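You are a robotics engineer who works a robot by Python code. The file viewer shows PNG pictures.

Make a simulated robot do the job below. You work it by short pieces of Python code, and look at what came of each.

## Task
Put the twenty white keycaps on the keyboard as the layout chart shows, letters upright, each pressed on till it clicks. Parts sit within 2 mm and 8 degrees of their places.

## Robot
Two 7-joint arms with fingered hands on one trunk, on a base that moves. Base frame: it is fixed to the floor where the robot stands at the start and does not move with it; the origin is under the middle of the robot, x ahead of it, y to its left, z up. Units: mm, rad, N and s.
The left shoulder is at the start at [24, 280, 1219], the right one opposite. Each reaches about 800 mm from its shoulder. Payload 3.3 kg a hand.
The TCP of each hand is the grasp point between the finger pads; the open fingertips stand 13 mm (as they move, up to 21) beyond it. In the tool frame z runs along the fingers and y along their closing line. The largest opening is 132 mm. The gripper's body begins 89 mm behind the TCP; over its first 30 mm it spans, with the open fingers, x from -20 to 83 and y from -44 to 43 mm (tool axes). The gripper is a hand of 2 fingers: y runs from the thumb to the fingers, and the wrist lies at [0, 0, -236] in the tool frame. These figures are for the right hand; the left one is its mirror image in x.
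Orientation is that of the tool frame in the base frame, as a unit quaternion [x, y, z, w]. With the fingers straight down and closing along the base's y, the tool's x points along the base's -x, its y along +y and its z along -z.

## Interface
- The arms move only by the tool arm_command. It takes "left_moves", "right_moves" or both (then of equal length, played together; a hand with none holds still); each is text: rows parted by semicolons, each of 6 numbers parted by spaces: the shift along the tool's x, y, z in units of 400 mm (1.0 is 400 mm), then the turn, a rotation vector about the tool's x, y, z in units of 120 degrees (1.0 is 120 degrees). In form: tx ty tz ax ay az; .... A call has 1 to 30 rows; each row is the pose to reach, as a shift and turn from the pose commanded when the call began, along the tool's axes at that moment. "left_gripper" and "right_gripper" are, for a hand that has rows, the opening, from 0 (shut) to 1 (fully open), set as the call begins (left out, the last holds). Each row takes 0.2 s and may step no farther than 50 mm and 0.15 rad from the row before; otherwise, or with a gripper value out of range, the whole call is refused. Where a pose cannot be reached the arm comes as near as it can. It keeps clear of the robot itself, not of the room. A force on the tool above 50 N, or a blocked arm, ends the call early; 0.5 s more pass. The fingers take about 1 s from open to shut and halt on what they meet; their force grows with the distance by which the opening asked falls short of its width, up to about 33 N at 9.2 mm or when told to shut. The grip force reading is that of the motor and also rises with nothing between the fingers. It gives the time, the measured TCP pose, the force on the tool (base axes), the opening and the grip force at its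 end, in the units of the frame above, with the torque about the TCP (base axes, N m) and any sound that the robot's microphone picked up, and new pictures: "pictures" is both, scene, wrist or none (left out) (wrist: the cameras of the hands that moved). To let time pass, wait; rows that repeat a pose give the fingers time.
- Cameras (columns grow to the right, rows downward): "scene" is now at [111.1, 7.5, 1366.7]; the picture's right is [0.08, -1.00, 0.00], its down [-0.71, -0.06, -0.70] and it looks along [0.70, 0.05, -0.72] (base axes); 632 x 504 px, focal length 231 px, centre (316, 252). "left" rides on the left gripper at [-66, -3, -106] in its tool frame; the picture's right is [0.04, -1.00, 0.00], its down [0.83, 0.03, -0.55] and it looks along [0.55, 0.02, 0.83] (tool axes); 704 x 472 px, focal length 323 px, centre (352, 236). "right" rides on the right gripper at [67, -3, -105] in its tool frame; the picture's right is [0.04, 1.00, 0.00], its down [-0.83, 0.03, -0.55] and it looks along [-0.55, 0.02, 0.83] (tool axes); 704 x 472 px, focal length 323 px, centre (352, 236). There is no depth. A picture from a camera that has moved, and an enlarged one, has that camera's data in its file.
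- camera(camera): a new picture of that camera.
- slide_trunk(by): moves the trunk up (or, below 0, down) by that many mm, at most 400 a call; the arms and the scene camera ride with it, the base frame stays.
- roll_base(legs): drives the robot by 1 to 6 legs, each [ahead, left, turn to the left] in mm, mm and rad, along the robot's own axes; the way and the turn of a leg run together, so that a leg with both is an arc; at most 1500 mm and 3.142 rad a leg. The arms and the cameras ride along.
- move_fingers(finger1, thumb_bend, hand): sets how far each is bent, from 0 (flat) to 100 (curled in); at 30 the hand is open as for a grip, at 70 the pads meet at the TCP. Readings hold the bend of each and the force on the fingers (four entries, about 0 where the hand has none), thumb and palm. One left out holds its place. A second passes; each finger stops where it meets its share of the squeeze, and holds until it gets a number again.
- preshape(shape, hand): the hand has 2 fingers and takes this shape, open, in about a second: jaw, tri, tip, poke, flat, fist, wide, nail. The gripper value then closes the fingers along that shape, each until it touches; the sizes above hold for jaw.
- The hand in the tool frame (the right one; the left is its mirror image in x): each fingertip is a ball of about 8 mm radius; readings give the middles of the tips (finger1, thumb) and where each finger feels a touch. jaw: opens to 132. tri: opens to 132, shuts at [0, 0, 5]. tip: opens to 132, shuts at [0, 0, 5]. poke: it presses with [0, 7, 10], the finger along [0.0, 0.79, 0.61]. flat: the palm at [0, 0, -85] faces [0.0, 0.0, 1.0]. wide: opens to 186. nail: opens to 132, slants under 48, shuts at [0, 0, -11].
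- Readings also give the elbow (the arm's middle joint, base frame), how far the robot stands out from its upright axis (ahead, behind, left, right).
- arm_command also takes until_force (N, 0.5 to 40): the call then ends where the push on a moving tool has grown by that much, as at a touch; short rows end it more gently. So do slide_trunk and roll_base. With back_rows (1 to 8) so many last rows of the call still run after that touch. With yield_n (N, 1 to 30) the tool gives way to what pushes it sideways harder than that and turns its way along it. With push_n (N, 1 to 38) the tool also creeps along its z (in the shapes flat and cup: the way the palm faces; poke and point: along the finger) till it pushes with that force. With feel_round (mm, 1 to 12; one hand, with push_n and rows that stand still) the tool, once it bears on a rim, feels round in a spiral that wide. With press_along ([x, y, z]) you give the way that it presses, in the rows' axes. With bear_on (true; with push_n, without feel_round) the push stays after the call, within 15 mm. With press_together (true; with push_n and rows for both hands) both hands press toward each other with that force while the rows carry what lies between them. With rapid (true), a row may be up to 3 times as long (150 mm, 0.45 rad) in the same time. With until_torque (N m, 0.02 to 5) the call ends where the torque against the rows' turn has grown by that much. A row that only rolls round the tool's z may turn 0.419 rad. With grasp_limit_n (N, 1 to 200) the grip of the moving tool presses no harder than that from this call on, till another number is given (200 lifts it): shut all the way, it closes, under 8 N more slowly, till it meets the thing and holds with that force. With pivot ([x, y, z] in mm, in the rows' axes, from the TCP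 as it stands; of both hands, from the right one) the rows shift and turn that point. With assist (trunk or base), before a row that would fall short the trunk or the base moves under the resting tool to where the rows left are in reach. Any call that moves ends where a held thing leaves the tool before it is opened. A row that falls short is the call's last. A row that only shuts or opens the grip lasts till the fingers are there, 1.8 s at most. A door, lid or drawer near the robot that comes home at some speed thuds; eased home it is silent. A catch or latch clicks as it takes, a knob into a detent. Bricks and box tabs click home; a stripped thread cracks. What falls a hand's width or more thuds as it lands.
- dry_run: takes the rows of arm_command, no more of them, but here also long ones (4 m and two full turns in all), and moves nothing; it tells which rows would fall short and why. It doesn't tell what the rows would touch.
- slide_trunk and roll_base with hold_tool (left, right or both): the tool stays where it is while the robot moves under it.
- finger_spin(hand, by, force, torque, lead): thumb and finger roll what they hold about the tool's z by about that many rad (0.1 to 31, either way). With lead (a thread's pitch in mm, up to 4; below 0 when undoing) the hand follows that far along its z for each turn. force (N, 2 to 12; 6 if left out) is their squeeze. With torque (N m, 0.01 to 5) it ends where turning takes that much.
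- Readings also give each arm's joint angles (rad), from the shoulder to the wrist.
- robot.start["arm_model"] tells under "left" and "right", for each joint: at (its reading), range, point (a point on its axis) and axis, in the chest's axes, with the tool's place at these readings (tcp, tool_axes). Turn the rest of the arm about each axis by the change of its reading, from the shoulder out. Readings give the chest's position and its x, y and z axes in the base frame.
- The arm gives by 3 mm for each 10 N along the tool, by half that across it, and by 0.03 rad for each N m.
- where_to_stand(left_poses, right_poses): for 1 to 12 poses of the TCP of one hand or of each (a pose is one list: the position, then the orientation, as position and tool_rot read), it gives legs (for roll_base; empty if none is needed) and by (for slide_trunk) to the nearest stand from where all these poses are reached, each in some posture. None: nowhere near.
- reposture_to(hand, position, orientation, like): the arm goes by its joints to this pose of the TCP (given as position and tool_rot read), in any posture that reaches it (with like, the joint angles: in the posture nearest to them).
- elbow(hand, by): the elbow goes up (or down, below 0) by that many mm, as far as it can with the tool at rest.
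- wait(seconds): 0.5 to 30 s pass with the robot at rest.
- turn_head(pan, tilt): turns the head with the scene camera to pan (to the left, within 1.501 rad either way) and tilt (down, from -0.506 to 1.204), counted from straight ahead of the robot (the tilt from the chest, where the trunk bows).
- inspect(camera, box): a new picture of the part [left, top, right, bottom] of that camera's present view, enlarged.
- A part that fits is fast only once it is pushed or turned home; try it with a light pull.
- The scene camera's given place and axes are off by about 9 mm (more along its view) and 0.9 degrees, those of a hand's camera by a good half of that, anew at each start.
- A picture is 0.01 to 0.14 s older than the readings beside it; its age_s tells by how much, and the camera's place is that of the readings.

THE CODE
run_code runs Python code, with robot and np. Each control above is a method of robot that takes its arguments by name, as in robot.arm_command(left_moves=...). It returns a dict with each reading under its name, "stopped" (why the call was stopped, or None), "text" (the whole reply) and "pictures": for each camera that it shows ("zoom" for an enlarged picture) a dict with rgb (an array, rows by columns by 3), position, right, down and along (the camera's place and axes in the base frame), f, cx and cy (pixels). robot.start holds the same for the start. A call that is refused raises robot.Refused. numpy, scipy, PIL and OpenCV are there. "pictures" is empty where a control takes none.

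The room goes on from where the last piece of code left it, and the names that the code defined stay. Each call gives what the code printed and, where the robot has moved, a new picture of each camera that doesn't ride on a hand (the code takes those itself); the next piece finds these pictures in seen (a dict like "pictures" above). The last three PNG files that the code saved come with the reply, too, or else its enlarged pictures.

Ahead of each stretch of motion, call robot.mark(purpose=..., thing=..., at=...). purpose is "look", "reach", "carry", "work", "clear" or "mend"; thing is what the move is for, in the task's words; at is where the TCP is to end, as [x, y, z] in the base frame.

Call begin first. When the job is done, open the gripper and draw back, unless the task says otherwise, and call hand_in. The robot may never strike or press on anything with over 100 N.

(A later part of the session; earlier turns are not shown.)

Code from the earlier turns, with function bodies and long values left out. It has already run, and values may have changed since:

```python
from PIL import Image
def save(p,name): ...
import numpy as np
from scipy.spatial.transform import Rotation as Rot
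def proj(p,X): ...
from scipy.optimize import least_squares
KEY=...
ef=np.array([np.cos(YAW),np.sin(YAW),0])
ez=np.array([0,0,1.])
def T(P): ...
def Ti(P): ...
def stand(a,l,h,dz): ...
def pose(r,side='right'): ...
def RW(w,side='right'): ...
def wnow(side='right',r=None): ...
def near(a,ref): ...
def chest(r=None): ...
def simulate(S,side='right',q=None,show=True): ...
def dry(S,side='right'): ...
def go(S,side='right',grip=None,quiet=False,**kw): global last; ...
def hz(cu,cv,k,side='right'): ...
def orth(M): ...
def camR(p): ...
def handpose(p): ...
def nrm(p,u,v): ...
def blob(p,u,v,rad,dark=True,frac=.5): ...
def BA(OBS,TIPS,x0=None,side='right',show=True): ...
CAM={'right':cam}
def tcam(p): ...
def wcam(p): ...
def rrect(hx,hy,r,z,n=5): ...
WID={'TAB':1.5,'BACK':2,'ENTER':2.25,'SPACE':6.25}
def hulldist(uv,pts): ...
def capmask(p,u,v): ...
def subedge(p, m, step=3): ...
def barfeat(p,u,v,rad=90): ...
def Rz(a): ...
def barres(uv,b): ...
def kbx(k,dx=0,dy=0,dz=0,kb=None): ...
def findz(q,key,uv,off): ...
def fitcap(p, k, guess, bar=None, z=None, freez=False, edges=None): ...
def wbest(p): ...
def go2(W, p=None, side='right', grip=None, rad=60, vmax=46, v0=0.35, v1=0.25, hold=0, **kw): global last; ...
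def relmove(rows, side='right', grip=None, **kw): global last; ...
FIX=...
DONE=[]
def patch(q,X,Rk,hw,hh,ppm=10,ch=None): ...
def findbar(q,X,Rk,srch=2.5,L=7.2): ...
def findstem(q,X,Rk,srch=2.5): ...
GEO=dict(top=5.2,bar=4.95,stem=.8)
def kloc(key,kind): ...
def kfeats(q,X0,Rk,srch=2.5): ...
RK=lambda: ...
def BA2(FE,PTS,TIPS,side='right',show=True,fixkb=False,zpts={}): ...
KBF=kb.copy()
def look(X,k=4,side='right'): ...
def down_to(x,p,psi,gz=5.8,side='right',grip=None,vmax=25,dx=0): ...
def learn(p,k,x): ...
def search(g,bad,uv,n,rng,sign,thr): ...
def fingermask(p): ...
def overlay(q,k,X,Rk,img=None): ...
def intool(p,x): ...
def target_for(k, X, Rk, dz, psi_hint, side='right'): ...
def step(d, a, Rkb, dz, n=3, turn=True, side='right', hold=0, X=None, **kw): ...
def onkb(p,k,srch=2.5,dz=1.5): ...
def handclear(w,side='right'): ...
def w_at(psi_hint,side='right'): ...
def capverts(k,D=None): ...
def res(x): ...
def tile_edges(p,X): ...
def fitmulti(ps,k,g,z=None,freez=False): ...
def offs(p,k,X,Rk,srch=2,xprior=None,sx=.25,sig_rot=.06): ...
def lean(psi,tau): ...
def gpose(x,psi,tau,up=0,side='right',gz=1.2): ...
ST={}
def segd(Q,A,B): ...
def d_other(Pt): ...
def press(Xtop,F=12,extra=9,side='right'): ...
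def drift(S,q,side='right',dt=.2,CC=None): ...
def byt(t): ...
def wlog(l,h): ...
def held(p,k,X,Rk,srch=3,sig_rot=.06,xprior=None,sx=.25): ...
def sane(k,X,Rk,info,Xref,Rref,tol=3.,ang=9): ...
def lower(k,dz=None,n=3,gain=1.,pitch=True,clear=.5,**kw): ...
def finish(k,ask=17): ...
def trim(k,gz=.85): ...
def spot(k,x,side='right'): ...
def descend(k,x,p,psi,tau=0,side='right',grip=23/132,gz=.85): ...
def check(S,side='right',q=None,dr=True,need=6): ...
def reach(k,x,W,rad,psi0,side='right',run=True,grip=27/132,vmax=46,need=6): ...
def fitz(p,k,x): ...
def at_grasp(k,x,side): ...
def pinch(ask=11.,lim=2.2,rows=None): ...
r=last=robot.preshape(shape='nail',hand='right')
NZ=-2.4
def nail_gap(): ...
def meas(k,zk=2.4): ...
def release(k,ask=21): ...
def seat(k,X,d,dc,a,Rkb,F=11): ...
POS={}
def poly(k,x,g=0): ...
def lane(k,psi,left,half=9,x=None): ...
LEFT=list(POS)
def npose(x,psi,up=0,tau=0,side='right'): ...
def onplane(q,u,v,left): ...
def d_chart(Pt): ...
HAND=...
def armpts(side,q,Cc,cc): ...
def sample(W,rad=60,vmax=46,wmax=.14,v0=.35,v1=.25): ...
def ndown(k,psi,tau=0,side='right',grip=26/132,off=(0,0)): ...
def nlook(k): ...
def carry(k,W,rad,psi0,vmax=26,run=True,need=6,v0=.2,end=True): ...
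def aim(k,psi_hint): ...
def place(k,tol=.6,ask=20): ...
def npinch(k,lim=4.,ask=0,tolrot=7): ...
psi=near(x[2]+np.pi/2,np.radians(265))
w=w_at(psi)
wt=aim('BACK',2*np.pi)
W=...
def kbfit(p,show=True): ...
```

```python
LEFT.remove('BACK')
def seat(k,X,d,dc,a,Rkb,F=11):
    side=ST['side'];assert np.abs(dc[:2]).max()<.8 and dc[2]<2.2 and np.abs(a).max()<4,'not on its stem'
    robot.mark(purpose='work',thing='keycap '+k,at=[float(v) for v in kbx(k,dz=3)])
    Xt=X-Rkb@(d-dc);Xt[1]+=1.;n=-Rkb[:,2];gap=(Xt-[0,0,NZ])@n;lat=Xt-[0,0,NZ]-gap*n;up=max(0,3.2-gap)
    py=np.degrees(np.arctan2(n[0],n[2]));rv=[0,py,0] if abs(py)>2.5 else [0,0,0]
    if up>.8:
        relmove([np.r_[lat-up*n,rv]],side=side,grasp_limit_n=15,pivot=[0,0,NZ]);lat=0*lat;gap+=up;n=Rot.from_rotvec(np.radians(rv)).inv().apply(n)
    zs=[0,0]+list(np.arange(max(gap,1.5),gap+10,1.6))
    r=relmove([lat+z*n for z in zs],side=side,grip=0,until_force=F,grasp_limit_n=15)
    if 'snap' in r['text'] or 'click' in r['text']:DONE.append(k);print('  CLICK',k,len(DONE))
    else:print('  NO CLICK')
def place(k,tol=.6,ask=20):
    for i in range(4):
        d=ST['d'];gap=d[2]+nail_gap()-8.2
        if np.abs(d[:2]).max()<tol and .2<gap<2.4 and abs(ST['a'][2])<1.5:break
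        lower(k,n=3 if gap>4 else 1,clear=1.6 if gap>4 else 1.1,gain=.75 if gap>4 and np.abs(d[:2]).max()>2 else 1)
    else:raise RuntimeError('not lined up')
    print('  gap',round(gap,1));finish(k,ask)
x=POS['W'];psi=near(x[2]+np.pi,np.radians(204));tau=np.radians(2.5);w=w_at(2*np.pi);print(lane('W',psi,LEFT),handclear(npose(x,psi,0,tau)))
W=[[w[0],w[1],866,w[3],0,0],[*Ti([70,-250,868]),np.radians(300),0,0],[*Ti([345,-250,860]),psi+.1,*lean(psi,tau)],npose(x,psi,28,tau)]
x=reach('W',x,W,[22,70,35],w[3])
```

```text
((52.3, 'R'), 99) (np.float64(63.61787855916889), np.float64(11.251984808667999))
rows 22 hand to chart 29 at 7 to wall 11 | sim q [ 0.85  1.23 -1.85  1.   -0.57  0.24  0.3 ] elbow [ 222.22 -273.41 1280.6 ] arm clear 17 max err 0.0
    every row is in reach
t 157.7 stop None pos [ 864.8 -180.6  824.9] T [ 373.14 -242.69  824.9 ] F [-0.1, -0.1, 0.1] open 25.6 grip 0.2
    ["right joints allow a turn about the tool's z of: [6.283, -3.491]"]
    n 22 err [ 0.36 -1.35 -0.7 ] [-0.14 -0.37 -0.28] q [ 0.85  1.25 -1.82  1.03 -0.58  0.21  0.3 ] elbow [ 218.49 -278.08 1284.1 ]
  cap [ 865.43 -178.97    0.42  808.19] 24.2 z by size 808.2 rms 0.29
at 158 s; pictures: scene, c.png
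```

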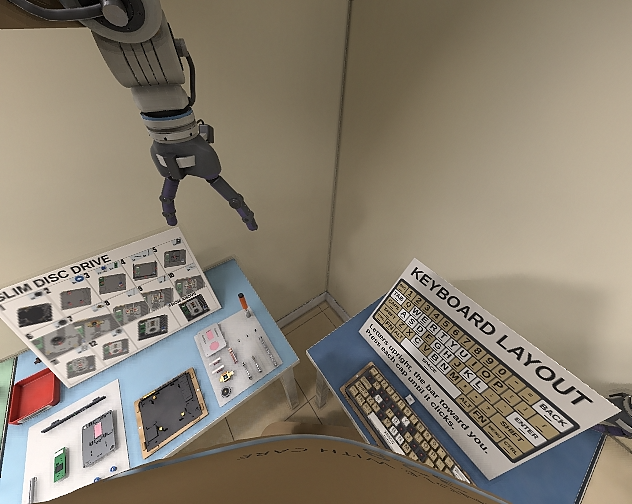

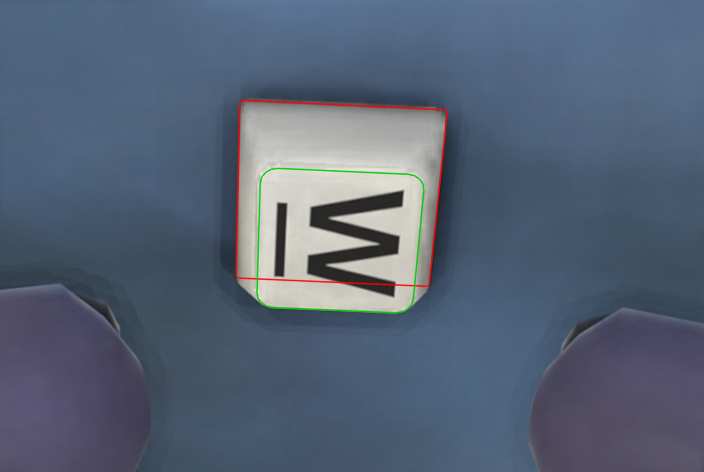

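```python
ndown('W',psi,tau);npinch('W',lim=5)
w=w_at(psi);wt=aim('W',np.radians(445));print(wt)
W=[[w[0],w[1],844,w[3],w[4],w[5]],[*Ti([300,-250,852]),w[3]+.35,0,0],[*Ti([70,-240,856]),np.radians(305),0,0]]
carry('W',W,[25,50],w[3],need=8,end=False)
```

```text
t 159.1 stop None pos [ 861.2 -178.1  797.7] T [ 369.31 -240.56  797.7 ] F [-0.2, -0.7, 1.2] open 26.4 grip 0.1
    ["right joints allow a turn about the tool's z of: [6.283, -3.665]"]
    n 5 err [-4.32  0.83  0.4 ] [0.03 0.04 0.05] q [ 0.76  1.14 -1.82  0.87 -0.5   0.28  0.31] elbow [ 219.21 -260.12 1257.1 ]
  cap in tool [ -1.62  -1.36 -10.62] yaw 179.8 rms 0.35 z by size 807.9 tips [[0.3, 21.0, -11.3], [0.4, -21.0, -11.3]] [1.3, 0.1, 0.0, 0.1, 0.7, 0.0]
t 160.0 stop None pos [ 861.4 -178.6  797.8] T [ 369.56 -241.04  797.8 ] F [0.0, -1.3, 2.5] open 12.6 grip 5.3
    ["right joints allow a turn about the tool's z of: [6.283, -3.665]"]
  tips [[-0.1, 13.0, -10.0], [0.1, -15.9, -10.7]] [[1.8, 6.6, -6.8], [0.6, -10.3, -5.3]] [2.5, 0.1, 0.0, 0.0, 3.4, 0.0]
  in hand [ -1.83  -0.8  -10.37] [-0.02 -0.41  0.09] (252, 101, 0.14, [-0.06, 0.82], 0.99)
[548.16 182.02 838.87   7.77  -0.04   0.  ]
rows 18 hand to chart 30 at 15 to wall 14 | sim q [ 0.61  1.45 -2.14  2.21 -0.06 -0.74 -1.3 ] elbow [ 195.71 -338.44 1310.25] arm clear 20 max err 0.0
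    every row is in reach
    swing [-36.82 -69.77 119.01]
t 161.4 stop stopped in row 5 (right hand): the held thing left the tool; the commanded pose is now the measured one pos [ 858.5 -176.1  832.6] T [ 366.43 -238.84  832.6 ] F [-0.1, -0.4, 0.7] open 0.0 grip 1.3
    ["right joints allow a turn about the tool's z of: [2.967, -3.491]", 'stopped in row 5 (right hand): the held thing left the tool; the commanded pose is now the measured one']
    n 18 err [295.08 -28.2  -23.4 ] [-99.21   1.29  -2.06] q [ 0.85  1.29 -1.8   1.1  -0.59  0.18  0.27] elbow [ 215.43 -285.72 1290.1 ]
  tips [[0.6, 5.3, -10.1], [0.0, -8.7, -10.4]] None [0.1, 0.0, 0.0, 0.0, 0.0, 0.0]
Traceback (most recent call last):
  File "code102", line 5, in <module>
    carry('W',W,[25,50],w[3],need=8,end=False)
    ~~~~~^^^^^^^^^^^^^^^^^^^^^^^^^^^^^^^^^^^^^
  File "code95", line 7, in carry
    r=go2(W,p=ST['A'],side=side,rad=rad,vmax=vmax,psi0=psi0,v0=v0);print('  tips',r[side+'_fingertips'],r.get(side+'_touch'),r[side+'_finger forces']);assert not r['stopped']
                                                                                                                                                              ^^^^^^^^^^^^^^^^
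AssertionError
at 161 s; pictures: scene, a.png, b.png
```

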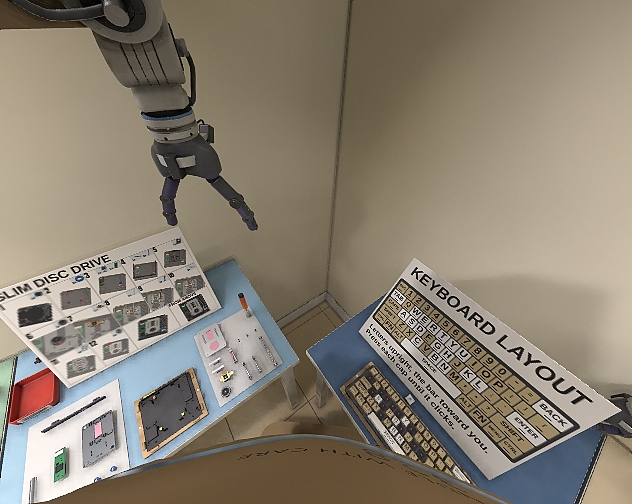

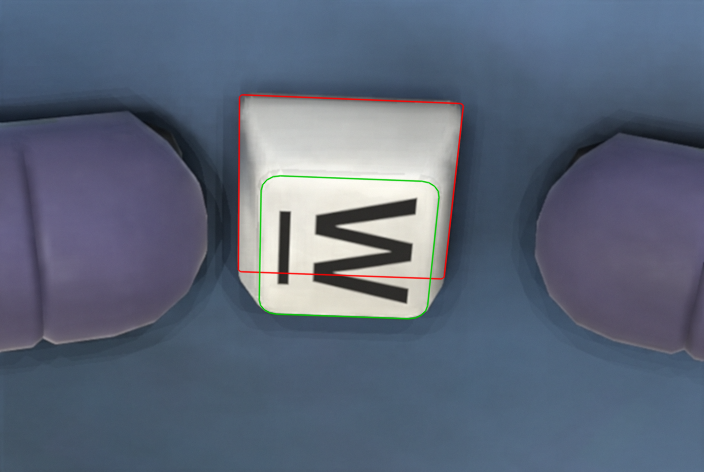

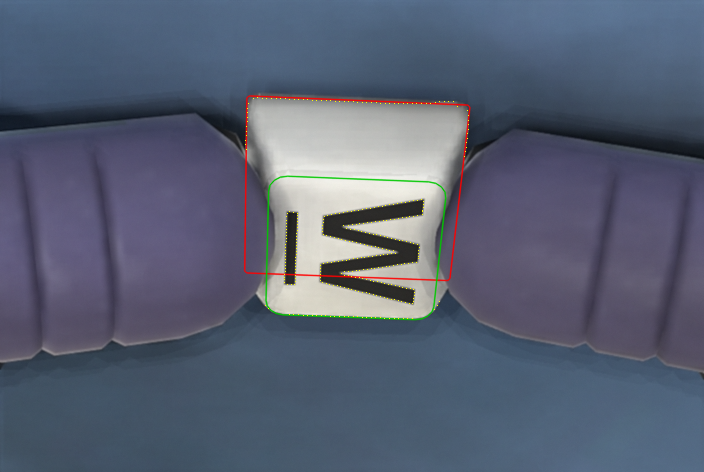

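```python
H=hz(0,0,1);save(H,'a.png');save(hz(352,160,2.5),'b.png');print([l for l in last['text'].split('\n') if 'left_' not in l])
```

```text
['time: 161.4', 'right_position: [858.5, -176.1, 832.6]', 'right_tool_rot: [-0.223, 0.974, 0.007, 0.02]', 'right_ft_force: [-0.1, -0.4, 0.7]', 'right_ft_torque: [0.0, 0.03, 0.0]', 'right_opening: 0.0', 'right_finger_force: 1.3', 'right_shape: nail', 'right_bend: [75.0, 86.0]', 'right_finger forces: [0.1, 0.0, 0.0, 0.0, 0.0, 0.0]', 'right_fingertips: [[0.6, 5.3, -10.1], [0.0, -8.7, -10.4]]', 'right_joint angles: [0.846, 1.29, -1.799, 1.105, -0.588, 0.182, 0.272]', 'right_elbow: [703.6, -207.8, 1290.1]', "right joints allow a turn about the tool's z of: [2.967, -3.491]", 'trunk travel left (down, up): [-649.0, 112.0]', 'robot x, y, heading: [249.2, 117.5, 0.776]', 'stands out: [500.0, 289.0, 424.0, 700.0]', 'chest position: [256.0, 118.8, 1366.5]', 'chest axes: [[0.7133, 0.7008, -0.0056], [-0.7008, 0.7133, 0.0021], [0.0054, 0.0024, 1.0]]', 'head pan, tilt: [0.079, 0.796]', 'stopped in row 5 (right hand): the held thing left the tool; the commanded pose is now the measured one']
at 161 s; pictures: a.png, b.png
```

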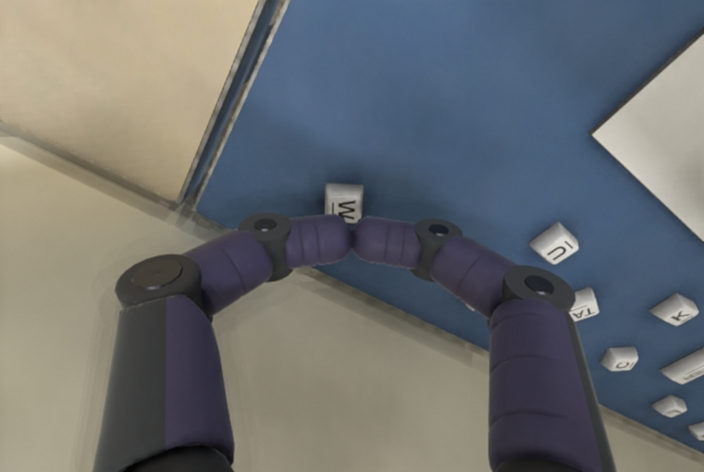

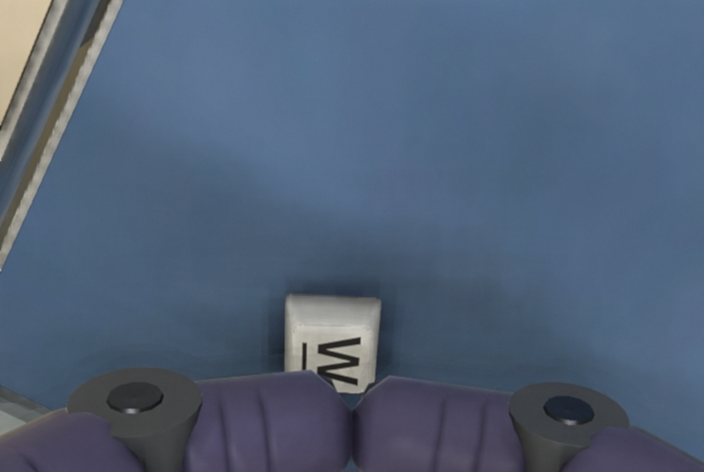

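```python
robot.mark(purpose='mend',thing='keycap W',at=[float(ST['x'][0]),float(ST['x'][1]),798.])
r=relmove([[0,0,0]],grip=27/132,grasp_limit_n=15)
x0=ST['xg'].copy();x=spot('W',x0);print('moved',T(x[[0,1,3]])-T(x0[[0,1,3]]),T(x[[0,1,3]]),handclear(npose(x,psi,0,tau)))
```

```text
t 162.6 stop None pos [ 857.2 -177.5  833.5] T [ 365.27 -240.36  833.5 ] F [0.1, -0.5, 0.8] open 25.3 grip 0.1
    ["right joints allow a turn about the tool's z of: [2.967, -3.491]"]
  cap [ 867.88 -177.12    0.44  808.16] 25.5 z by size 808.1 rms 0.31
moved [3.93 2.43 0.05] [ 375.86 -238.93  808.16] (np.float64(65.39133468587656), np.float64(7.947706330577205))
at 163 s; pictures: scene, c.png
```

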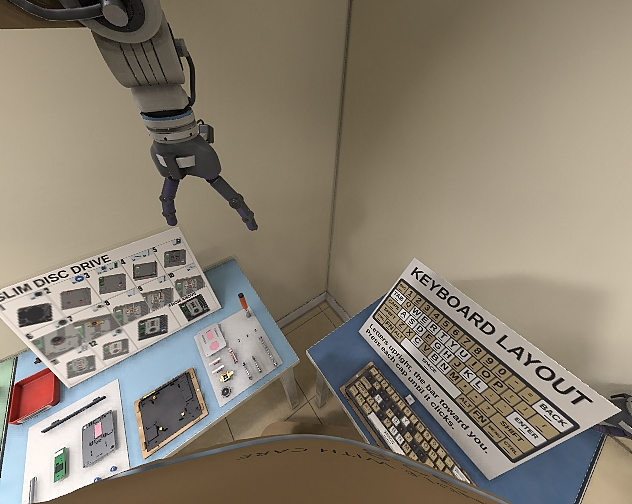

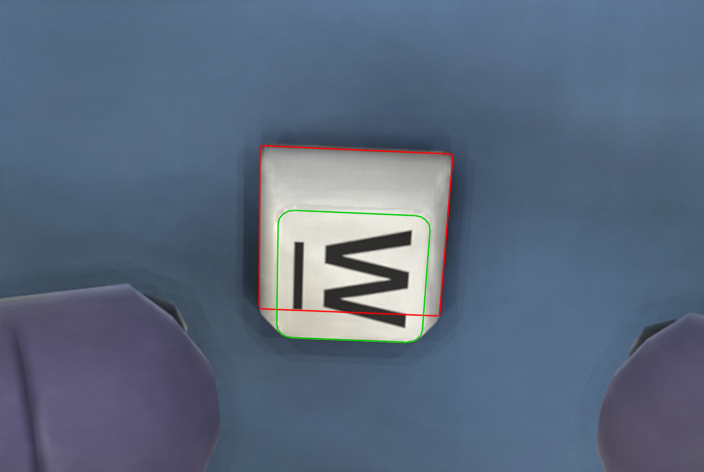

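```python
tau=np.radians(3);ndown('W',psi,tau);print(last['right_ft_force'],last['right_ft_torque'])
npinch('W',lim=5);P1=hz(352,240,6)
def peek(tag):
    k=ST['k'];side=ST['side'];A1=hz(352,240,4.5 if k not in WID else 3.2,side);X,Rk,info,im=held(A1,k,ST['X'],ST['Rk'],sig_rot=.06)
    print(' ',tag,'tips',last[side+'_fingertips'],last.get(side+'_touch'),last[side+'_finger forces'],'\n   in hand',X,'d',X-ST['X'],np.degrees(Rot.from_matrix(Rk@ST['Rk'].T).as_rotvec()),info);Image.fromarray(im).save('b.png');sane(k,X,Rk,info,ST['X'],ST['Rk'],4,15);ST.update(X=X,Rk=Rk,A=A1);return A1
save(P1,'a.png')
```

```text
t 164.3 stop None pos [ 868.2 -177.8  795.9] T [ 376.25 -239.57  795.9 ] F [-0.5, -0.1, 4.3] open 27.3 grip 0.1
    ["right joints allow a turn about the tool's z of: [6.283, -3.665]"]
    n 6 err [ 0.21 -0.73 -1.4 ] [ 0.29 -0.03  0.29] q [ 0.75  1.12 -1.81  0.82 -0.51  0.31  0.27] elbow [ 217.16 -253.69 1252.1 ]
  cap in tool [ -0.13   1.07 -11.61] yaw 179.7 rms 0.36 z by size 807.9 tips [[0.0, 21.5, -11.6], [0.0, -20.8, -12.1]] [2.0, 0.0, 0.1, 0.1, 2.7, 0.0]
[-0.5, -0.1, 4.3] [-0.01, -0.01, 0.0]
t 165.2 stop None pos [ 867.8 -176.9  796.9] T [ 375.76 -238.71  796.9 ] F [-0.2, -1.1, 2.2] open 12.3 grip 4.7
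    ["right joints allow a turn about the tool's z of: [6.283, -3.665]"]
  tips [[-0.1, 13.5, -9.3], [0.0, -15.0, -11.4]] [[1.4, 8.5, -6.3], [0.8, -10.0, -5.4]] [2.2, 0.0, 0.0, 0.0, 2.6, 0.0]
  in hand [ -0.68  -0.23 -10.33] [ 0.02 -0.51 -0.66] (251, 108, 0.21, [0.02, 0.74], 0.99)
at 165 s; pictures: scene, b.png, a.png
```

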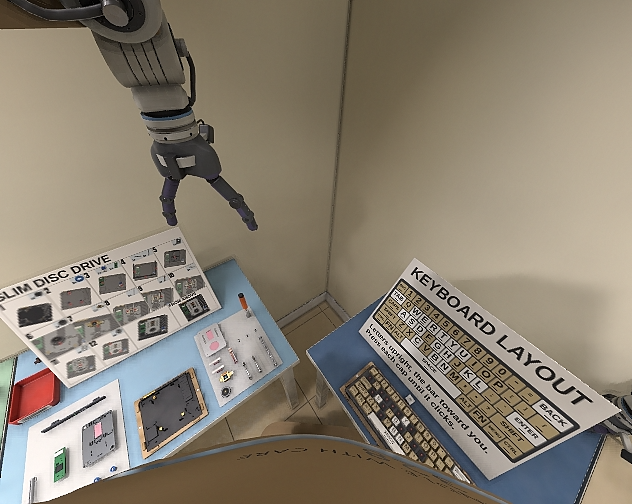

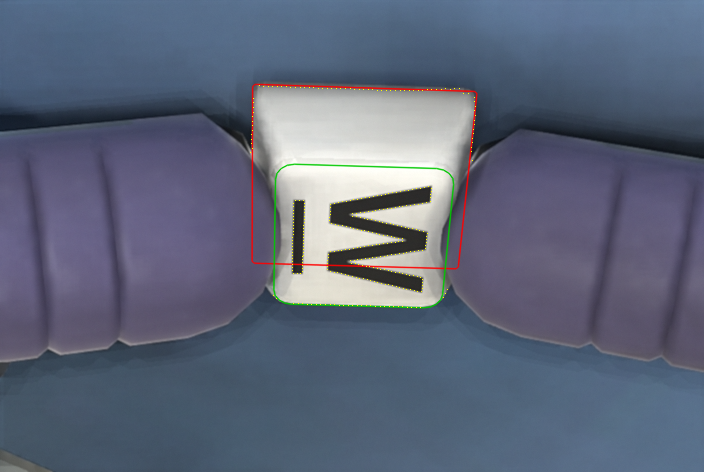

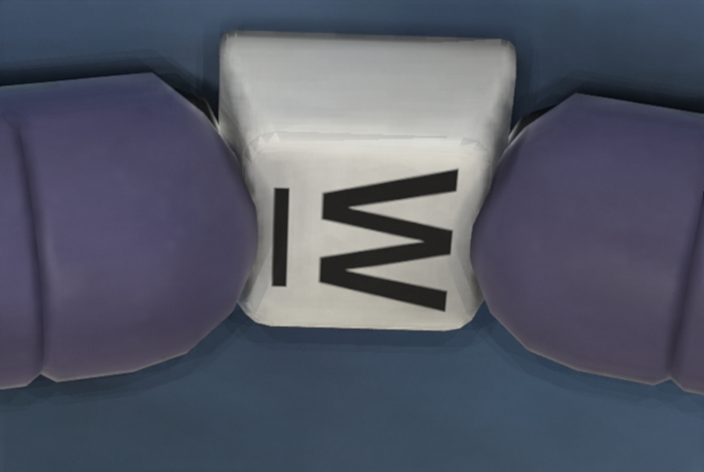

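```python
robot.mark(purpose='carry',thing='keycap W',at=[float(v) for v in kbx('W',dz=4)])
r=relmove([[0,0,0],[0,0,-.4],[0,0,-.9],[0,0,-1.6],[0,0,-2.6],[0,0,-4]]);peek('4 mm');save(hz(352,240,6),'a.png')
```

```text
t 166.5 stop None pos [ 868.5 -177.1  799.1] T [ 376.48 -238.84  799.1 ] F [0.2, -0.3, 0.9] open 11.4 grip 5.1
    ["right joints allow a turn about the tool's z of: [6.283, -3.665]"]
  4 mm tips [[-0.2, 13.4, -11.2], [0.0, -15.0, -11.4]] [[0.5, 8.1, -5.1], [1.4, -8.9, -6.8]] [3.9, 0.0, 0.0, 0.0, 3.9, 0.0] 
   in hand [  0.05  -0.46 -11.09] d [ 0.73 -0.22 -0.76] [0.37 1.05 0.34] (251, 111, 0.23, [-0.04, -0.33], 1.0)
at 167 s; pictures: scene, b.png, a.png
```

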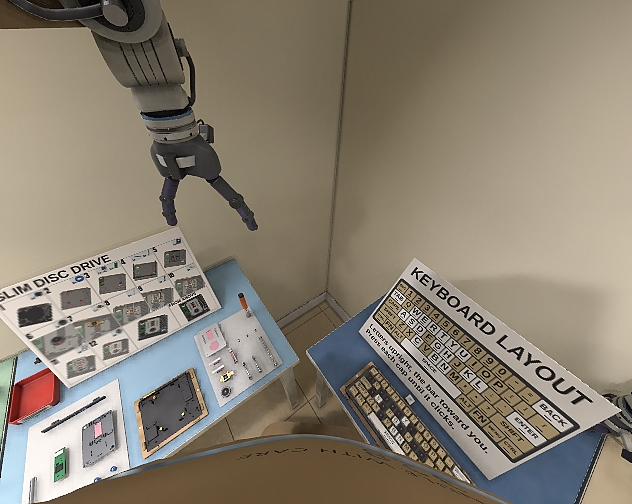

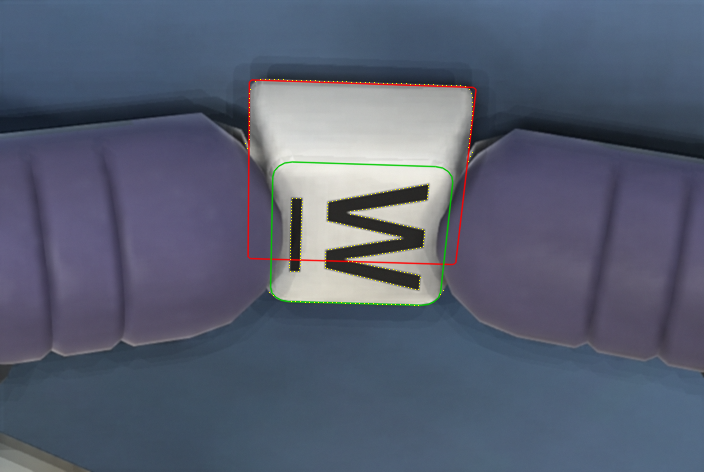

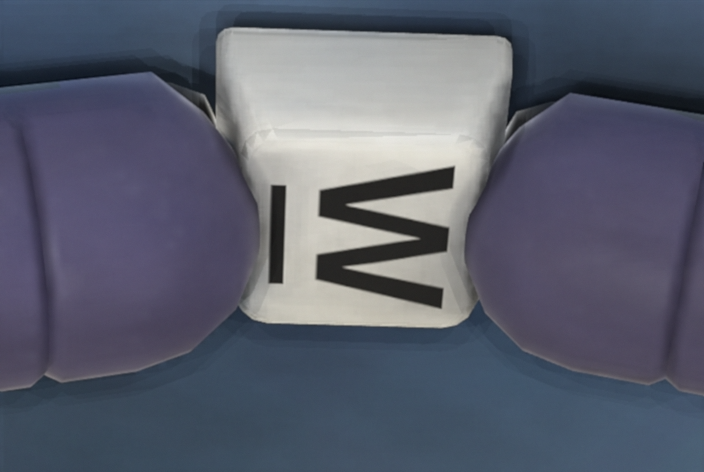

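```python
ST['Xg'][0]=-.3
w=w_at(psi)
W=[[w[0],w[1],844,w[3],w[4],w[5]],[*Ti([300,-250,852]),w[3]+.35,0,0],[*Ti([70,-240,856]),np.radians(305),0,0]]
carry('W',W,[25,50],w[3],need=7,end=False,v0=.13,vmax=25);save(hz(352,240,6),'a.png')
```

```text
rows 19 hand to chart 30 at 16 to wall 6 | sim q [ 0.6   1.45 -2.12  2.21 -0.07 -0.74 -1.29] elbow [ 196.54 -339.93 1309.07] arm clear 14 max err 0.0
    every row is in reach
    swing [-32.97 -69.84 124.78]
Traceback (most recent call last):
  File "code107", line 5, in <module>
    carry('W',W,[25,50],w[3],need=7,end=False,v0=.13,vmax=25);save(hz(352,240,6),'a.png')
    ~~~~~^^^^^^^^^^^^^^^^^^^^^^^^^^^^^^^^^^^^^^^^^^^^^^^^^^^^
  File "code95", line 5, in carry
    assert ST['ok'] and W[-1][2]>833 and (np.abs(W[-1][4:]).max()<.2 or not end),'path not ok'
           ^^^^^^^^^^^^^^^^^^^^^^^^^^^^^^^^^^^^^^^^^^^^^^^^^^^^^^^^^^^^^^^^^^^^^
AssertionError: path not ok
at 167 s; pictures: scene
```

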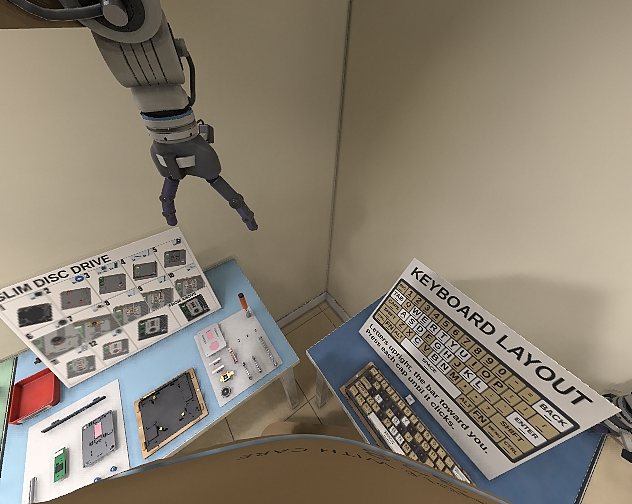

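```python
W=[[*(w[:3]-8*ef+[0,0,45]),w[3],w[4],w[5]],[*Ti([300,-250,852]),w[3]+.35,0,0],[*Ti([70,-240,856]),np.radians(305),0,0]]
carry('W',W,[25,50],w[3],need=5,end=False,v0=.13,vmax=25);save(hz(352,240,6),'a.png')
```

```text
rows 19 hand to chart 30 at 16 to wall 7 | sim q [ 0.59  1.45 -2.12  2.21 -0.07 -0.74 -1.29] elbow [ 196.4  -340.13 1309.06] arm clear 14 max err 0.0
    every row is in reach
    swing [-31.08 -67.03 122.1 ]
t 171.0 stop None pos [ 562.5 -147.4  856.4] T [  69.04 -239.6   856.4 ] F [-0.5, -0.4, -0.6] open 11.4 grip 4.4
    ["right joints allow a turn about the tool's z of: [4.189, -1.571]"]
    n 19 err [-0.92  0.5   0.4 ] [-0.28  0.1  -0.31] q [ 0.49  1.46 -2.03  2.21 -0.03 -0.74 -1.33] elbow [ 192.74 -341.54 1309.3 ]
  tips [[-0.2, 13.4, -11.2], [0.0, -15.0, -11.4]] [[0.4, 8.5, -4.9], [0.4, -9.0, -5.3]] [3.7, 0.1, 0.1, 0.0, 3.8, 0.1]
  in hand [ -0.08  -0.45 -10.37] creep 0.51 [ 0.03 -0.17 -0.02] (251, 102, 0.26, [0.04, -0.54], 1.0)
at 171 s; pictures: scene, b.png, a.png
```

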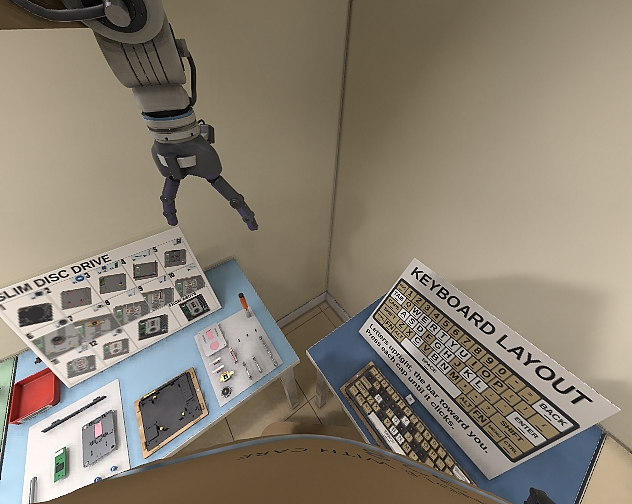

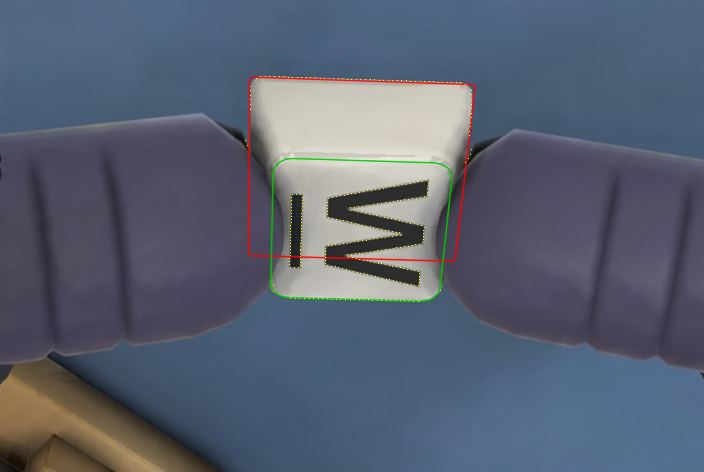

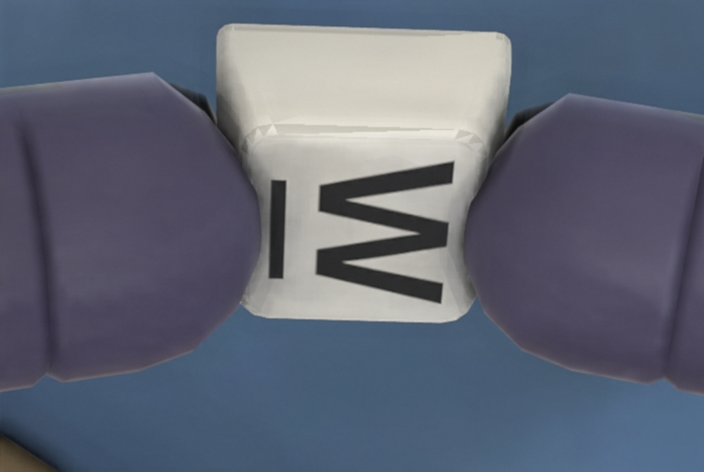

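```python
w=w_at(np.radians(305));wt=aim('W',np.radians(445))
W=[[*Ti([30,-150,858]),np.radians(345),0,0],[wt[0],wt[1],858,wt[3]-.02,wt[4],wt[5]],wt]
d=carry('W',W,[50,18],w[3],v0=.2,vmax=22);place('W')
```

```text
rows 22 hand to chart 35 at 2 to wall 287 | sim q [ 1.11  0.27 -1.95  1.65 -1.15 -0.45 -2.47] elbow [ 163.28  -10.14 1230.66] arm clear 94 max err 0.0
    every row is in reach
    swing [-152.91   41.84  120.39]
t 176.5 stop None pos [548.7 177.9 839.3] T [ 23.09  82.74 839.3 ] F [0.7, -0.2, 0.3] open 11.1 grip 5.3
    ["right joints allow a turn about the tool's z of: [5.585, -0.698]"]
    n 22 err [ 0.96 -2.23  0.36] [-0.18  0.03  0.01] q [ 1.16  0.26 -2.04  1.69 -1.09 -0.43 -2.42] elbow [ 165.59   -7.19 1242.5 ]
  tips [[-0.2, 13.4, -11.2], [0.0, -15.0, -11.4]] [[1.5, 8.1, -5.4], [1.5, -8.9, -5.4]] [3.5, 0.0, 0.1, 0.0, 3.6, 0.0]
  kb feats 40 shift [-0.22  0.49 -0.24] [-0.03 -0.01  0.08] res 0.05
  in hand [-0.21 -0.46 -9.94] creep 0.22 [ 0.28 -0.2   0.08] (251, 107, 0.22, [0.1, -0.68], 1.0) 
  from seat (right, back, up) [ 2.09  0.1  15.91] turn [-0.37 -0.19 -0.14]
  aim dz 9.5 shift [ 1.9  -0.13  6.34] turn [-0.01  0.   -0.14]
t 177.4 stop None pos [548.  181.1 833.3] T [ 22.07  85.85 833.3 ] F [0.6, -0.4, 0.0] open 11.1 grip 5.5
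    ["right joints allow a turn about the tool's z of: [5.585, -0.698]"]
  tips [[-0.2, 13.4, -11.2], [0.0, -15.0, -11.4]] [[1.2, 7.9, -5.4], [0.7, -9.4, -5.2]] [3.5, 0.0, 0.1, 0.1, 3.7, 0.0]
  kb feats 41 shift [-0.31 -0.34  0.06] [0.01 0.01 0.01] res 0.08
  in hand [-0.18 -0.47 -9.98] creep 0.01 [0.   0.06 0.01] (251, 106, 0.23, [0.09, -0.62], 1.0) 
  from seat (right, back, up) [-1.1  -0.61  9.2 ] turn [-0.45 -0.24  0.35]
  aim dz 9.0 shift [-1.09  0.6   0.26] turn [ 0.02 -0.    0.35]
t 178.0 stop None pos [548.8 178.9 831.7] T [ 23.09  83.74 831.7 ] F [0.1, 0.7, -0.2] open 11.1 grip 5.1
    ["right joints allow a turn about the tool's z of: [5.585, -0.698]"]
  tips [[-0.2, 13.4, -11.2], [0.0, -15.0, -11.4]] [[0.6, 8.5, -5.2], [1.0, -8.8, -4.9]] [3.7, 0.0, 0.0, 0.0, 3.6, 0.1]
  kb feats 40 shift [-0.98  0.17  0.05] [ 0.03 -0.03  0.02] res 0.06
  in hand [-0.18 -0.46 -9.97] creep 0.0 [-0.06 -0.01 -0.03] (251, 109, 0.24, [0.09, -0.64], 1.0) 
  from seat (right, back, up) [-0.44  0.21  8.63] turn [-0.42 -0.27 -0.12]
  gap 0.7
t 178.9 stop None pos [548.7 178.9 831.7] T [ 22.99  83.73 831.7 ] F [0.0, 0.0, -0.7] open 18.2 grip 0.1
    ["right joints allow a turn about the tool's z of: [5.585, -0.698]"]
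  tips [[0.3, 17.3, -11.4], [0.4, -18.5, -11.2]] None
  kb feats 42 shift [-0.93 -0.11  0.01] [ 0.03 -0.03  0.01] res 0.06
  in tool [-0.4  -1.08 -2.21] (251, 111, 0.08, [-0.13, -0.25], 1.0) | top from seat [ 0.22 -0.12  0.85] if centred [ 0.01 -0.14  1.15] turn [-0.06 -0.16  0.17]
t 179.6 stop None pos [549.9 179.4 833.6] T [ 24.13  84.35 833.6 ] F [0.2, -0.2, 0.1] open 18.5 grip 0.1
    ["right joints allow a turn about the tool's z of: [5.76, -0.698]"]
t 182.4 stop stopped in row 9 (right hand): the force on the tool changed by as much as was asked; the commanded pose now lies on the row's line, as far along as the tool got pos [548.7 181.  828.6] T [ 22.78  85.82 828.6 ] F [0.5, 0.0, 2.1] open 0.0 grip 14.6
    ["right joints allow a turn about the tool's z of: [5.76, -0.698]", 'heard: snap', "stopped in row 9 (right hand): the force on the tool changed by as much as was asked; the commanded pose now lies on the row's line, as far along as the tool got"]
  CLICK W 8
at 182 s; pictures: scene, b.png, a.png
```

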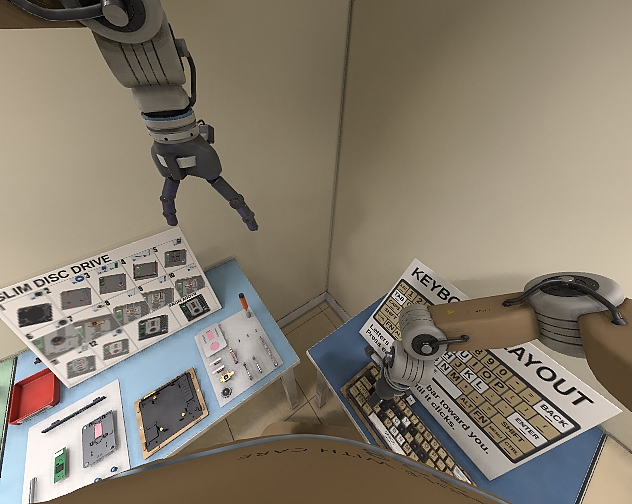

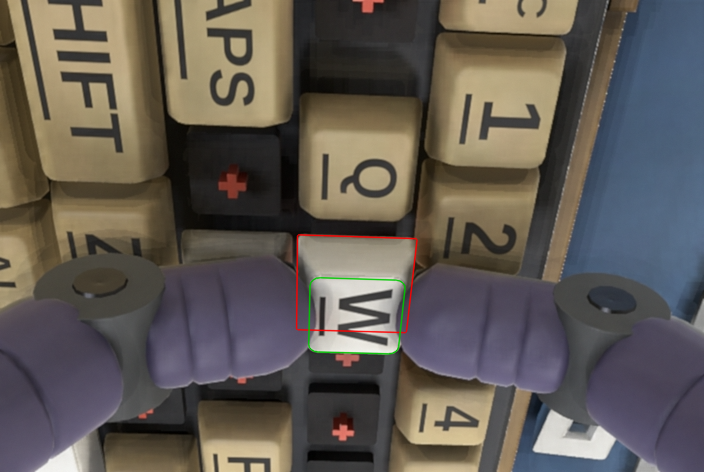

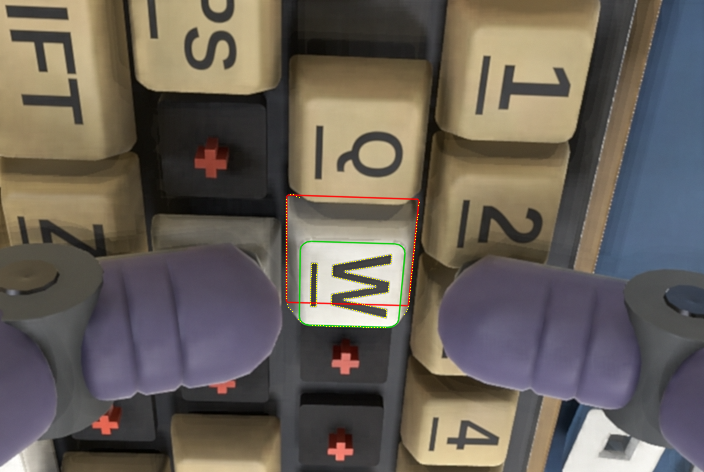

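```python
LEFT.remove('W')
def liftoff():
    k=ST['k'];side=ST['side'];robot.mark(purpose='carry',thing='keycap '+k,at=[float(v) for v in kbx(k,dz=4)])
    n=pose(last,side)[1].T@ez;r=relmove([n*z for z in(0,.4,.9,1.6,2.6,4.2)],side=side);assert not r['stopped'];x0=ST['X'][0];peek('lifted');ST['Xg'][0]=(ST['X'][0]+x0)/2
    f=r[side+'_finger forces'];assert min(f[0],f[4])>2 and ST['X'][2]<-9.1,'slipped'
def npinch(k,lim=5.,ask=0,tolrot=7):
    side=ST['side'];X=ST['X'];f=last[side+'_finger forces']
    sx=X[0] if abs(X[0])>1.6 else 0
    if (max(f[0],f[4])<.3 and X[2]>-10.2) or sx:
        r=relmove([[sx,X[1] if abs(X[1])>1 else 0,max(0,X[2]+10.6)*.8]]*2,side=side,push_n=2.5);print('  set down',r[side+'_finger forces']);nlook(k)
    r=relmove([[0,0,0]]*3,side=side,grip=ask/132,grasp_limit_n=lim,push_n=2.);f=r[side+'_finger forces'];print('  tips',r[side+'_fingertips'],r.get(side+'_touch'),f)
    A1=hz(352,240,4.5 if k not in WID else 3.2,side);R0_=ST['Rk']
    if tolrot>7:
        ya=np.arctan2(R0_[1,0],R0_[0,0]);R0_=Rz(np.round(ya/(np.pi/2))*np.pi/2-ya)@R0_
    X,Rk,info,im=held(A1,k,ST['X'],R0_,sig_rot=.04,xprior=None);print('  in hand',X,np.degrees(Rot.from_matrix(Rk@R0_.T).as_rotvec()),info);Image.fromarray(im).save('b.png')
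    sane(k,X,Rk,info,ST['X'],R0_,3.5,7);ST.update(X=X,Rk=Rk,Xg=X.copy(),A=A1)
    assert min(f[0],f[4])>1.5 and X[2]<-9.1,'poor pinch'
x=POS['U'];psi=near(x[2]-np.pi/2,np.radians(170));w=w_at(np.radians(445));print(lane('U',psi,LEFT),handclear(npose(x,psi)))
W=[[w[0],w[1],868,w[3],0,0],[*Ti([50,-250,868]),np.radians(300),0,0],[*Ti([325,-252,856]),psi+.35,0,0],[*Ti([333,-150,845]),psi,0,0],npose(x,psi,28)]
reach('U',x,W,[22,80,50,15],w[3],run=False)
```

```text
((1.4, 'TAB'), 99) (np.float64(23.63105912420773), np.float64(47.39644976508407))
rows 38 hand to chart 26 at 37 to wall 47 | sim q [ 0.93  1.1  -1.71  1.17 -0.8   0.    1.03] elbow [ 229.37 -234.24 1271.17] arm clear 41 max err 0.0
Traceback (most recent call last):
  File "code110", line 21, in <module>
    reach('U',x,W,[22,80,50,15],w[3],run=False)
    ~~~~~^^^^^^^^^^^^^^^^^^^^^^^^^^^^^^^^^^^^^^
  File "code75", line 31, in reach
    w=w_at(psi0,side);check(sample([w]+list(W),rad=rad,vmax=vmax),side,need=need)
                      ~~~~~^^^^^^^^^^^^^^^^^^^^^^^^^^^^^^^^^^^^^^^^^^^^^^^^^^^^^^
  File "code75", line 28, in check
    if dr and q is None:t=dry(S,side)['text'].split('\n')[0];print('   ',t);ok=ok and t.startswith('every')
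                          ~~~^^^^^^^^
  File "code15", line 47, in dry
    return robot.dry_run(**{side+'_moves':rows_txt(P0,R0,[(w[:3],RW(w,side)) for w in S])})
           ~~~~~~~~~~~~~^^^^^^^^^^^^^^^^^^^^^^^^^^^^^^^^^^^^^^^^^^^^^^^^^^^^^^^^^^^^^^^^^^^
Refused: the rows must be a list of 1 to 30 entries
at 182 s; pictures: none, as the robot has not moved
```

```python
import inspect as _i
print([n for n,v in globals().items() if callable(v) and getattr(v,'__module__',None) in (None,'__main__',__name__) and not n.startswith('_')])
print(HAND,NZ,WID,KEY,FIX,GEO,CAM,KBF)
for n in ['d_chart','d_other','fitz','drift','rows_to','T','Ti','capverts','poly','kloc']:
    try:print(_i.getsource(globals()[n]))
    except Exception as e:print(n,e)
p=robot.camera(camera='scene')['pictures']['scene'];save(p,'a.png')
```

```text
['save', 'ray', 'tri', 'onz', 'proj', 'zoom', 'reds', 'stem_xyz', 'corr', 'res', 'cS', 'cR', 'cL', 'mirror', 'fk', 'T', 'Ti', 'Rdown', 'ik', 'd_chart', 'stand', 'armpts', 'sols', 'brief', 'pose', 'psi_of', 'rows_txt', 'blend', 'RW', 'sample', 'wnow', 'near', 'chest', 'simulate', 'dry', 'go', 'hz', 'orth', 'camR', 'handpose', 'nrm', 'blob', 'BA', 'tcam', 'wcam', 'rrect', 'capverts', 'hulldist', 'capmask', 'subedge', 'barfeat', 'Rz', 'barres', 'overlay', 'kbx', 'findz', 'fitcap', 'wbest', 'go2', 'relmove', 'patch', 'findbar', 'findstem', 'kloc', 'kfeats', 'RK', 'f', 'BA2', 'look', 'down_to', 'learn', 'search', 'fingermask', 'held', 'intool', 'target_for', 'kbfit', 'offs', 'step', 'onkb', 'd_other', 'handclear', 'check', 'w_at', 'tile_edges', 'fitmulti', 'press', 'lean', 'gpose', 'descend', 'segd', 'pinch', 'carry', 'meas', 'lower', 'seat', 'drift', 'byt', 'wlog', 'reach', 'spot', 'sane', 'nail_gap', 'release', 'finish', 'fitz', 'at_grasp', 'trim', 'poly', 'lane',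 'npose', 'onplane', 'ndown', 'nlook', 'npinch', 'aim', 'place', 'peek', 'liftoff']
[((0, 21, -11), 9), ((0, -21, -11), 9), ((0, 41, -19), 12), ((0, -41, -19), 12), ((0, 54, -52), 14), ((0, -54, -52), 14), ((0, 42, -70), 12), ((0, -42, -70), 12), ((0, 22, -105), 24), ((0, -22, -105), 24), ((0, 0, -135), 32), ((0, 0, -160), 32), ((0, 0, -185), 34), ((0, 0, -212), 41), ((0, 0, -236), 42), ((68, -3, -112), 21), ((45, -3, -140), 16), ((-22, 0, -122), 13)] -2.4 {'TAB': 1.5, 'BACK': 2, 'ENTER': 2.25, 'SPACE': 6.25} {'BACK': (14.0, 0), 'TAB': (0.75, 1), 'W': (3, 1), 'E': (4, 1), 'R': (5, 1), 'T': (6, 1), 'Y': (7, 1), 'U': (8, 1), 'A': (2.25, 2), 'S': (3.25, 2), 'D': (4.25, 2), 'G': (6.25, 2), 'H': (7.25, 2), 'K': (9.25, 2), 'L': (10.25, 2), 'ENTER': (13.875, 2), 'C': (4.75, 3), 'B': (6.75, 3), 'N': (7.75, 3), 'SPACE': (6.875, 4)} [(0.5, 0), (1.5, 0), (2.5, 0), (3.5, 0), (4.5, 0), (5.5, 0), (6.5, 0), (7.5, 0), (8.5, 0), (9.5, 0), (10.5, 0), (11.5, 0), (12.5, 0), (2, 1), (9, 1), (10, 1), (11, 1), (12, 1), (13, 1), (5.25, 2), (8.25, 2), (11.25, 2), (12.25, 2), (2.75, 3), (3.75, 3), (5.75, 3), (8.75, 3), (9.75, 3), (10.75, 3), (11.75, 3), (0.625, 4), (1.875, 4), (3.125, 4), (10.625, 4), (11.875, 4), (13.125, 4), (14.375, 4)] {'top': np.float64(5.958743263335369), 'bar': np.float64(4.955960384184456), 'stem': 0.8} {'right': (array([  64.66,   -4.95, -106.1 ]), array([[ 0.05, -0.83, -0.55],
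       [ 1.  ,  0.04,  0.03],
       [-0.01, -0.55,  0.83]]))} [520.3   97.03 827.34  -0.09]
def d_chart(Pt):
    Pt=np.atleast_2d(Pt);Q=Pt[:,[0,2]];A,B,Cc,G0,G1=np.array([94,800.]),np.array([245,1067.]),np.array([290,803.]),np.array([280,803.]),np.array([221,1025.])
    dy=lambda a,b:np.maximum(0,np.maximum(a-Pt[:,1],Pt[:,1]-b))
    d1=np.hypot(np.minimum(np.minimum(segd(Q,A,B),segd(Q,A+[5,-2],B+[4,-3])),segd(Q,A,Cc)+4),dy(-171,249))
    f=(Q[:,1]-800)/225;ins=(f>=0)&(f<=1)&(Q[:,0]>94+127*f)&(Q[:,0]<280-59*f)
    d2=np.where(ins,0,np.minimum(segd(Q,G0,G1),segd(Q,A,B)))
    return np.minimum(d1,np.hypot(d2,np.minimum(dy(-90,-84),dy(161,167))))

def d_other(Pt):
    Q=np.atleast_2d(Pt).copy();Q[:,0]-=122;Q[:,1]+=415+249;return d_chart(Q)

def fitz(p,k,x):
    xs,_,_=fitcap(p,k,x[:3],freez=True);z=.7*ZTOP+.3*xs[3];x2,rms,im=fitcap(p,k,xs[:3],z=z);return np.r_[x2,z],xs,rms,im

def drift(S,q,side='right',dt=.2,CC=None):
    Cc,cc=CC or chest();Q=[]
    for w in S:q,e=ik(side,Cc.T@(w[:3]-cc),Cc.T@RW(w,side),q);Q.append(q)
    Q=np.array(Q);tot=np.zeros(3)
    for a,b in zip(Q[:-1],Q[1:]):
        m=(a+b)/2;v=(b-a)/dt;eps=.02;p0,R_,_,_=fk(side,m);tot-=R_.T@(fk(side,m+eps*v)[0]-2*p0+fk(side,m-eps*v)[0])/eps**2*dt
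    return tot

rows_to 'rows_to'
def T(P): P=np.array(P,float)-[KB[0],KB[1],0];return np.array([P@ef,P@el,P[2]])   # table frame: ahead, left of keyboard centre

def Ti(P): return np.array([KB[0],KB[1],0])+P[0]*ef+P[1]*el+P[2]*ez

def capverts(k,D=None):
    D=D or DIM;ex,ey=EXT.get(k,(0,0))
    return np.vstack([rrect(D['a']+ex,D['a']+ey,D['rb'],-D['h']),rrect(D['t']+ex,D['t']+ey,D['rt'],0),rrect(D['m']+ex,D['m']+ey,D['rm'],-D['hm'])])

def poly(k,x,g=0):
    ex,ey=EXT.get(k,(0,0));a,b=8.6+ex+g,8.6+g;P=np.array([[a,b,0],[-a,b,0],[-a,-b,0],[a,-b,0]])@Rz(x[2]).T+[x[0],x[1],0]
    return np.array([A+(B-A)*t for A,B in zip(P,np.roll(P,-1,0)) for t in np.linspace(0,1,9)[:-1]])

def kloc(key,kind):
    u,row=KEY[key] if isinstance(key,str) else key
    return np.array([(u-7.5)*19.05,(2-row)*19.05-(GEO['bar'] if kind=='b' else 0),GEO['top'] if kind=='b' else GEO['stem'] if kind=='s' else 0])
at 182 s; pictures: a.png
```

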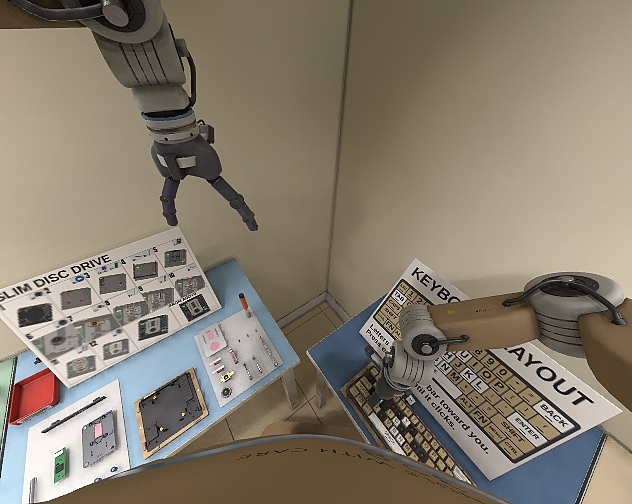

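```python
rd=np.radians
k='U';x=np.array(POS[k]);psi=x[2]+np.pi/2*np.round((rd(170)-x[2])/(np.pi/2));w=w_at(rd(445));print(np.degrees([psi,w[3]]),lane(k,psi,LEFT))
Wa=[np.r_[w[:2],866,w[3]-.12,0,0],np.r_[Ti([45,-250,868]),rd(305),0,0],np.r_[Ti([190,-254,862]),rd(255),0,0]]
Wb=[np.r_[Ti([325,-252,856]),psi+.45,0,0],np.r_[Ti([333,-150,845]),psi,0,0],npose(x,psi,28)]
q=check(sample([w]+Wa,rad=[22,80]));print(ST['ok'])
check(sample([Wa[-1]]+Wb,rad=[50,15]),q=q);print(ST['ok'])
```

```text
[170.34 444.65] ((1.4, 'TAB'), 99)
rows 26 hand to chart 38 at 18 to wall 166 | sim q [ 0.74  1.59 -1.91  1.93 -0.42 -0.32 -0.4 ] elbow [ 189.93 -350.39 1345.9 ] arm clear 62 max err 0.0
    right hand would fall short: row 24 (row 24: joint 7 at its end (1 is at the shoulder); short by 12.0 mm and 3.77 rad; another posture of the arm reaches the last pose; with assist the robot looks for a place from which the rows are in reach)
False
rows 14 hand to chart 26 at 13 to wall 47 | sim q [ 0.91  1.11 -1.68  1.17 -0.81 -0.01  1.02] elbow [ 228.61 -235.23 1269.76] arm clear 41 max err 0.0
True
at 182 s; pictures: scene
```

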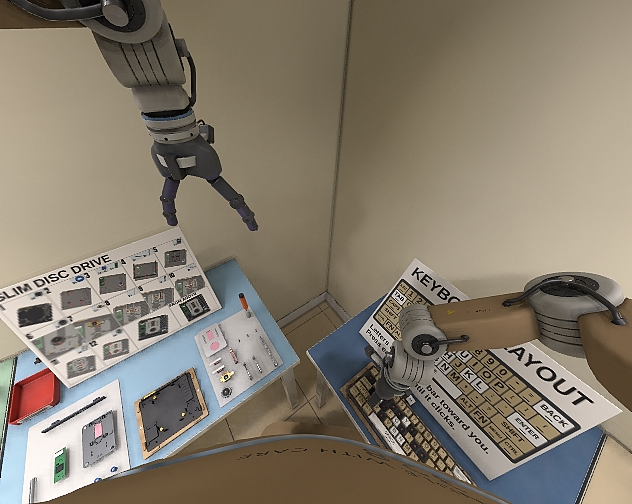

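```python
def rows_txt(P0,R0,poses):
    out=[];prev=np.zeros(3)
    for P,Rm in poses:
        t=R0.T@(P-P0);v=Rot.from_matrix(R0.T@Rm).as_rotvec();a=np.linalg.norm(v)
        if a>1e-6:
            c=[v*(a+2*np.pi*m)/a for m in(0,-1,1)];v=min(c,key=lambda u:np.linalg.norm(u-prev))
        prev=v;out.append(' '.join('%.6f'%u for u in np.r_[t/400,np.degrees(v)/120]))
    return '; '.join(out)
q=check(sample([w]+Wa,rad=[22,80]));print(ST['ok'])
```

```text
rows 26 hand to chart 38 at 18 to wall 166 | sim q [ 0.74  1.59 -1.91  1.93 -0.42 -0.32 -0.4 ] elbow [ 189.93 -350.39 1345.9 ] arm clear 62 max err 0.0
    every row is in reach
True
at 182 s; pictures: scene
```

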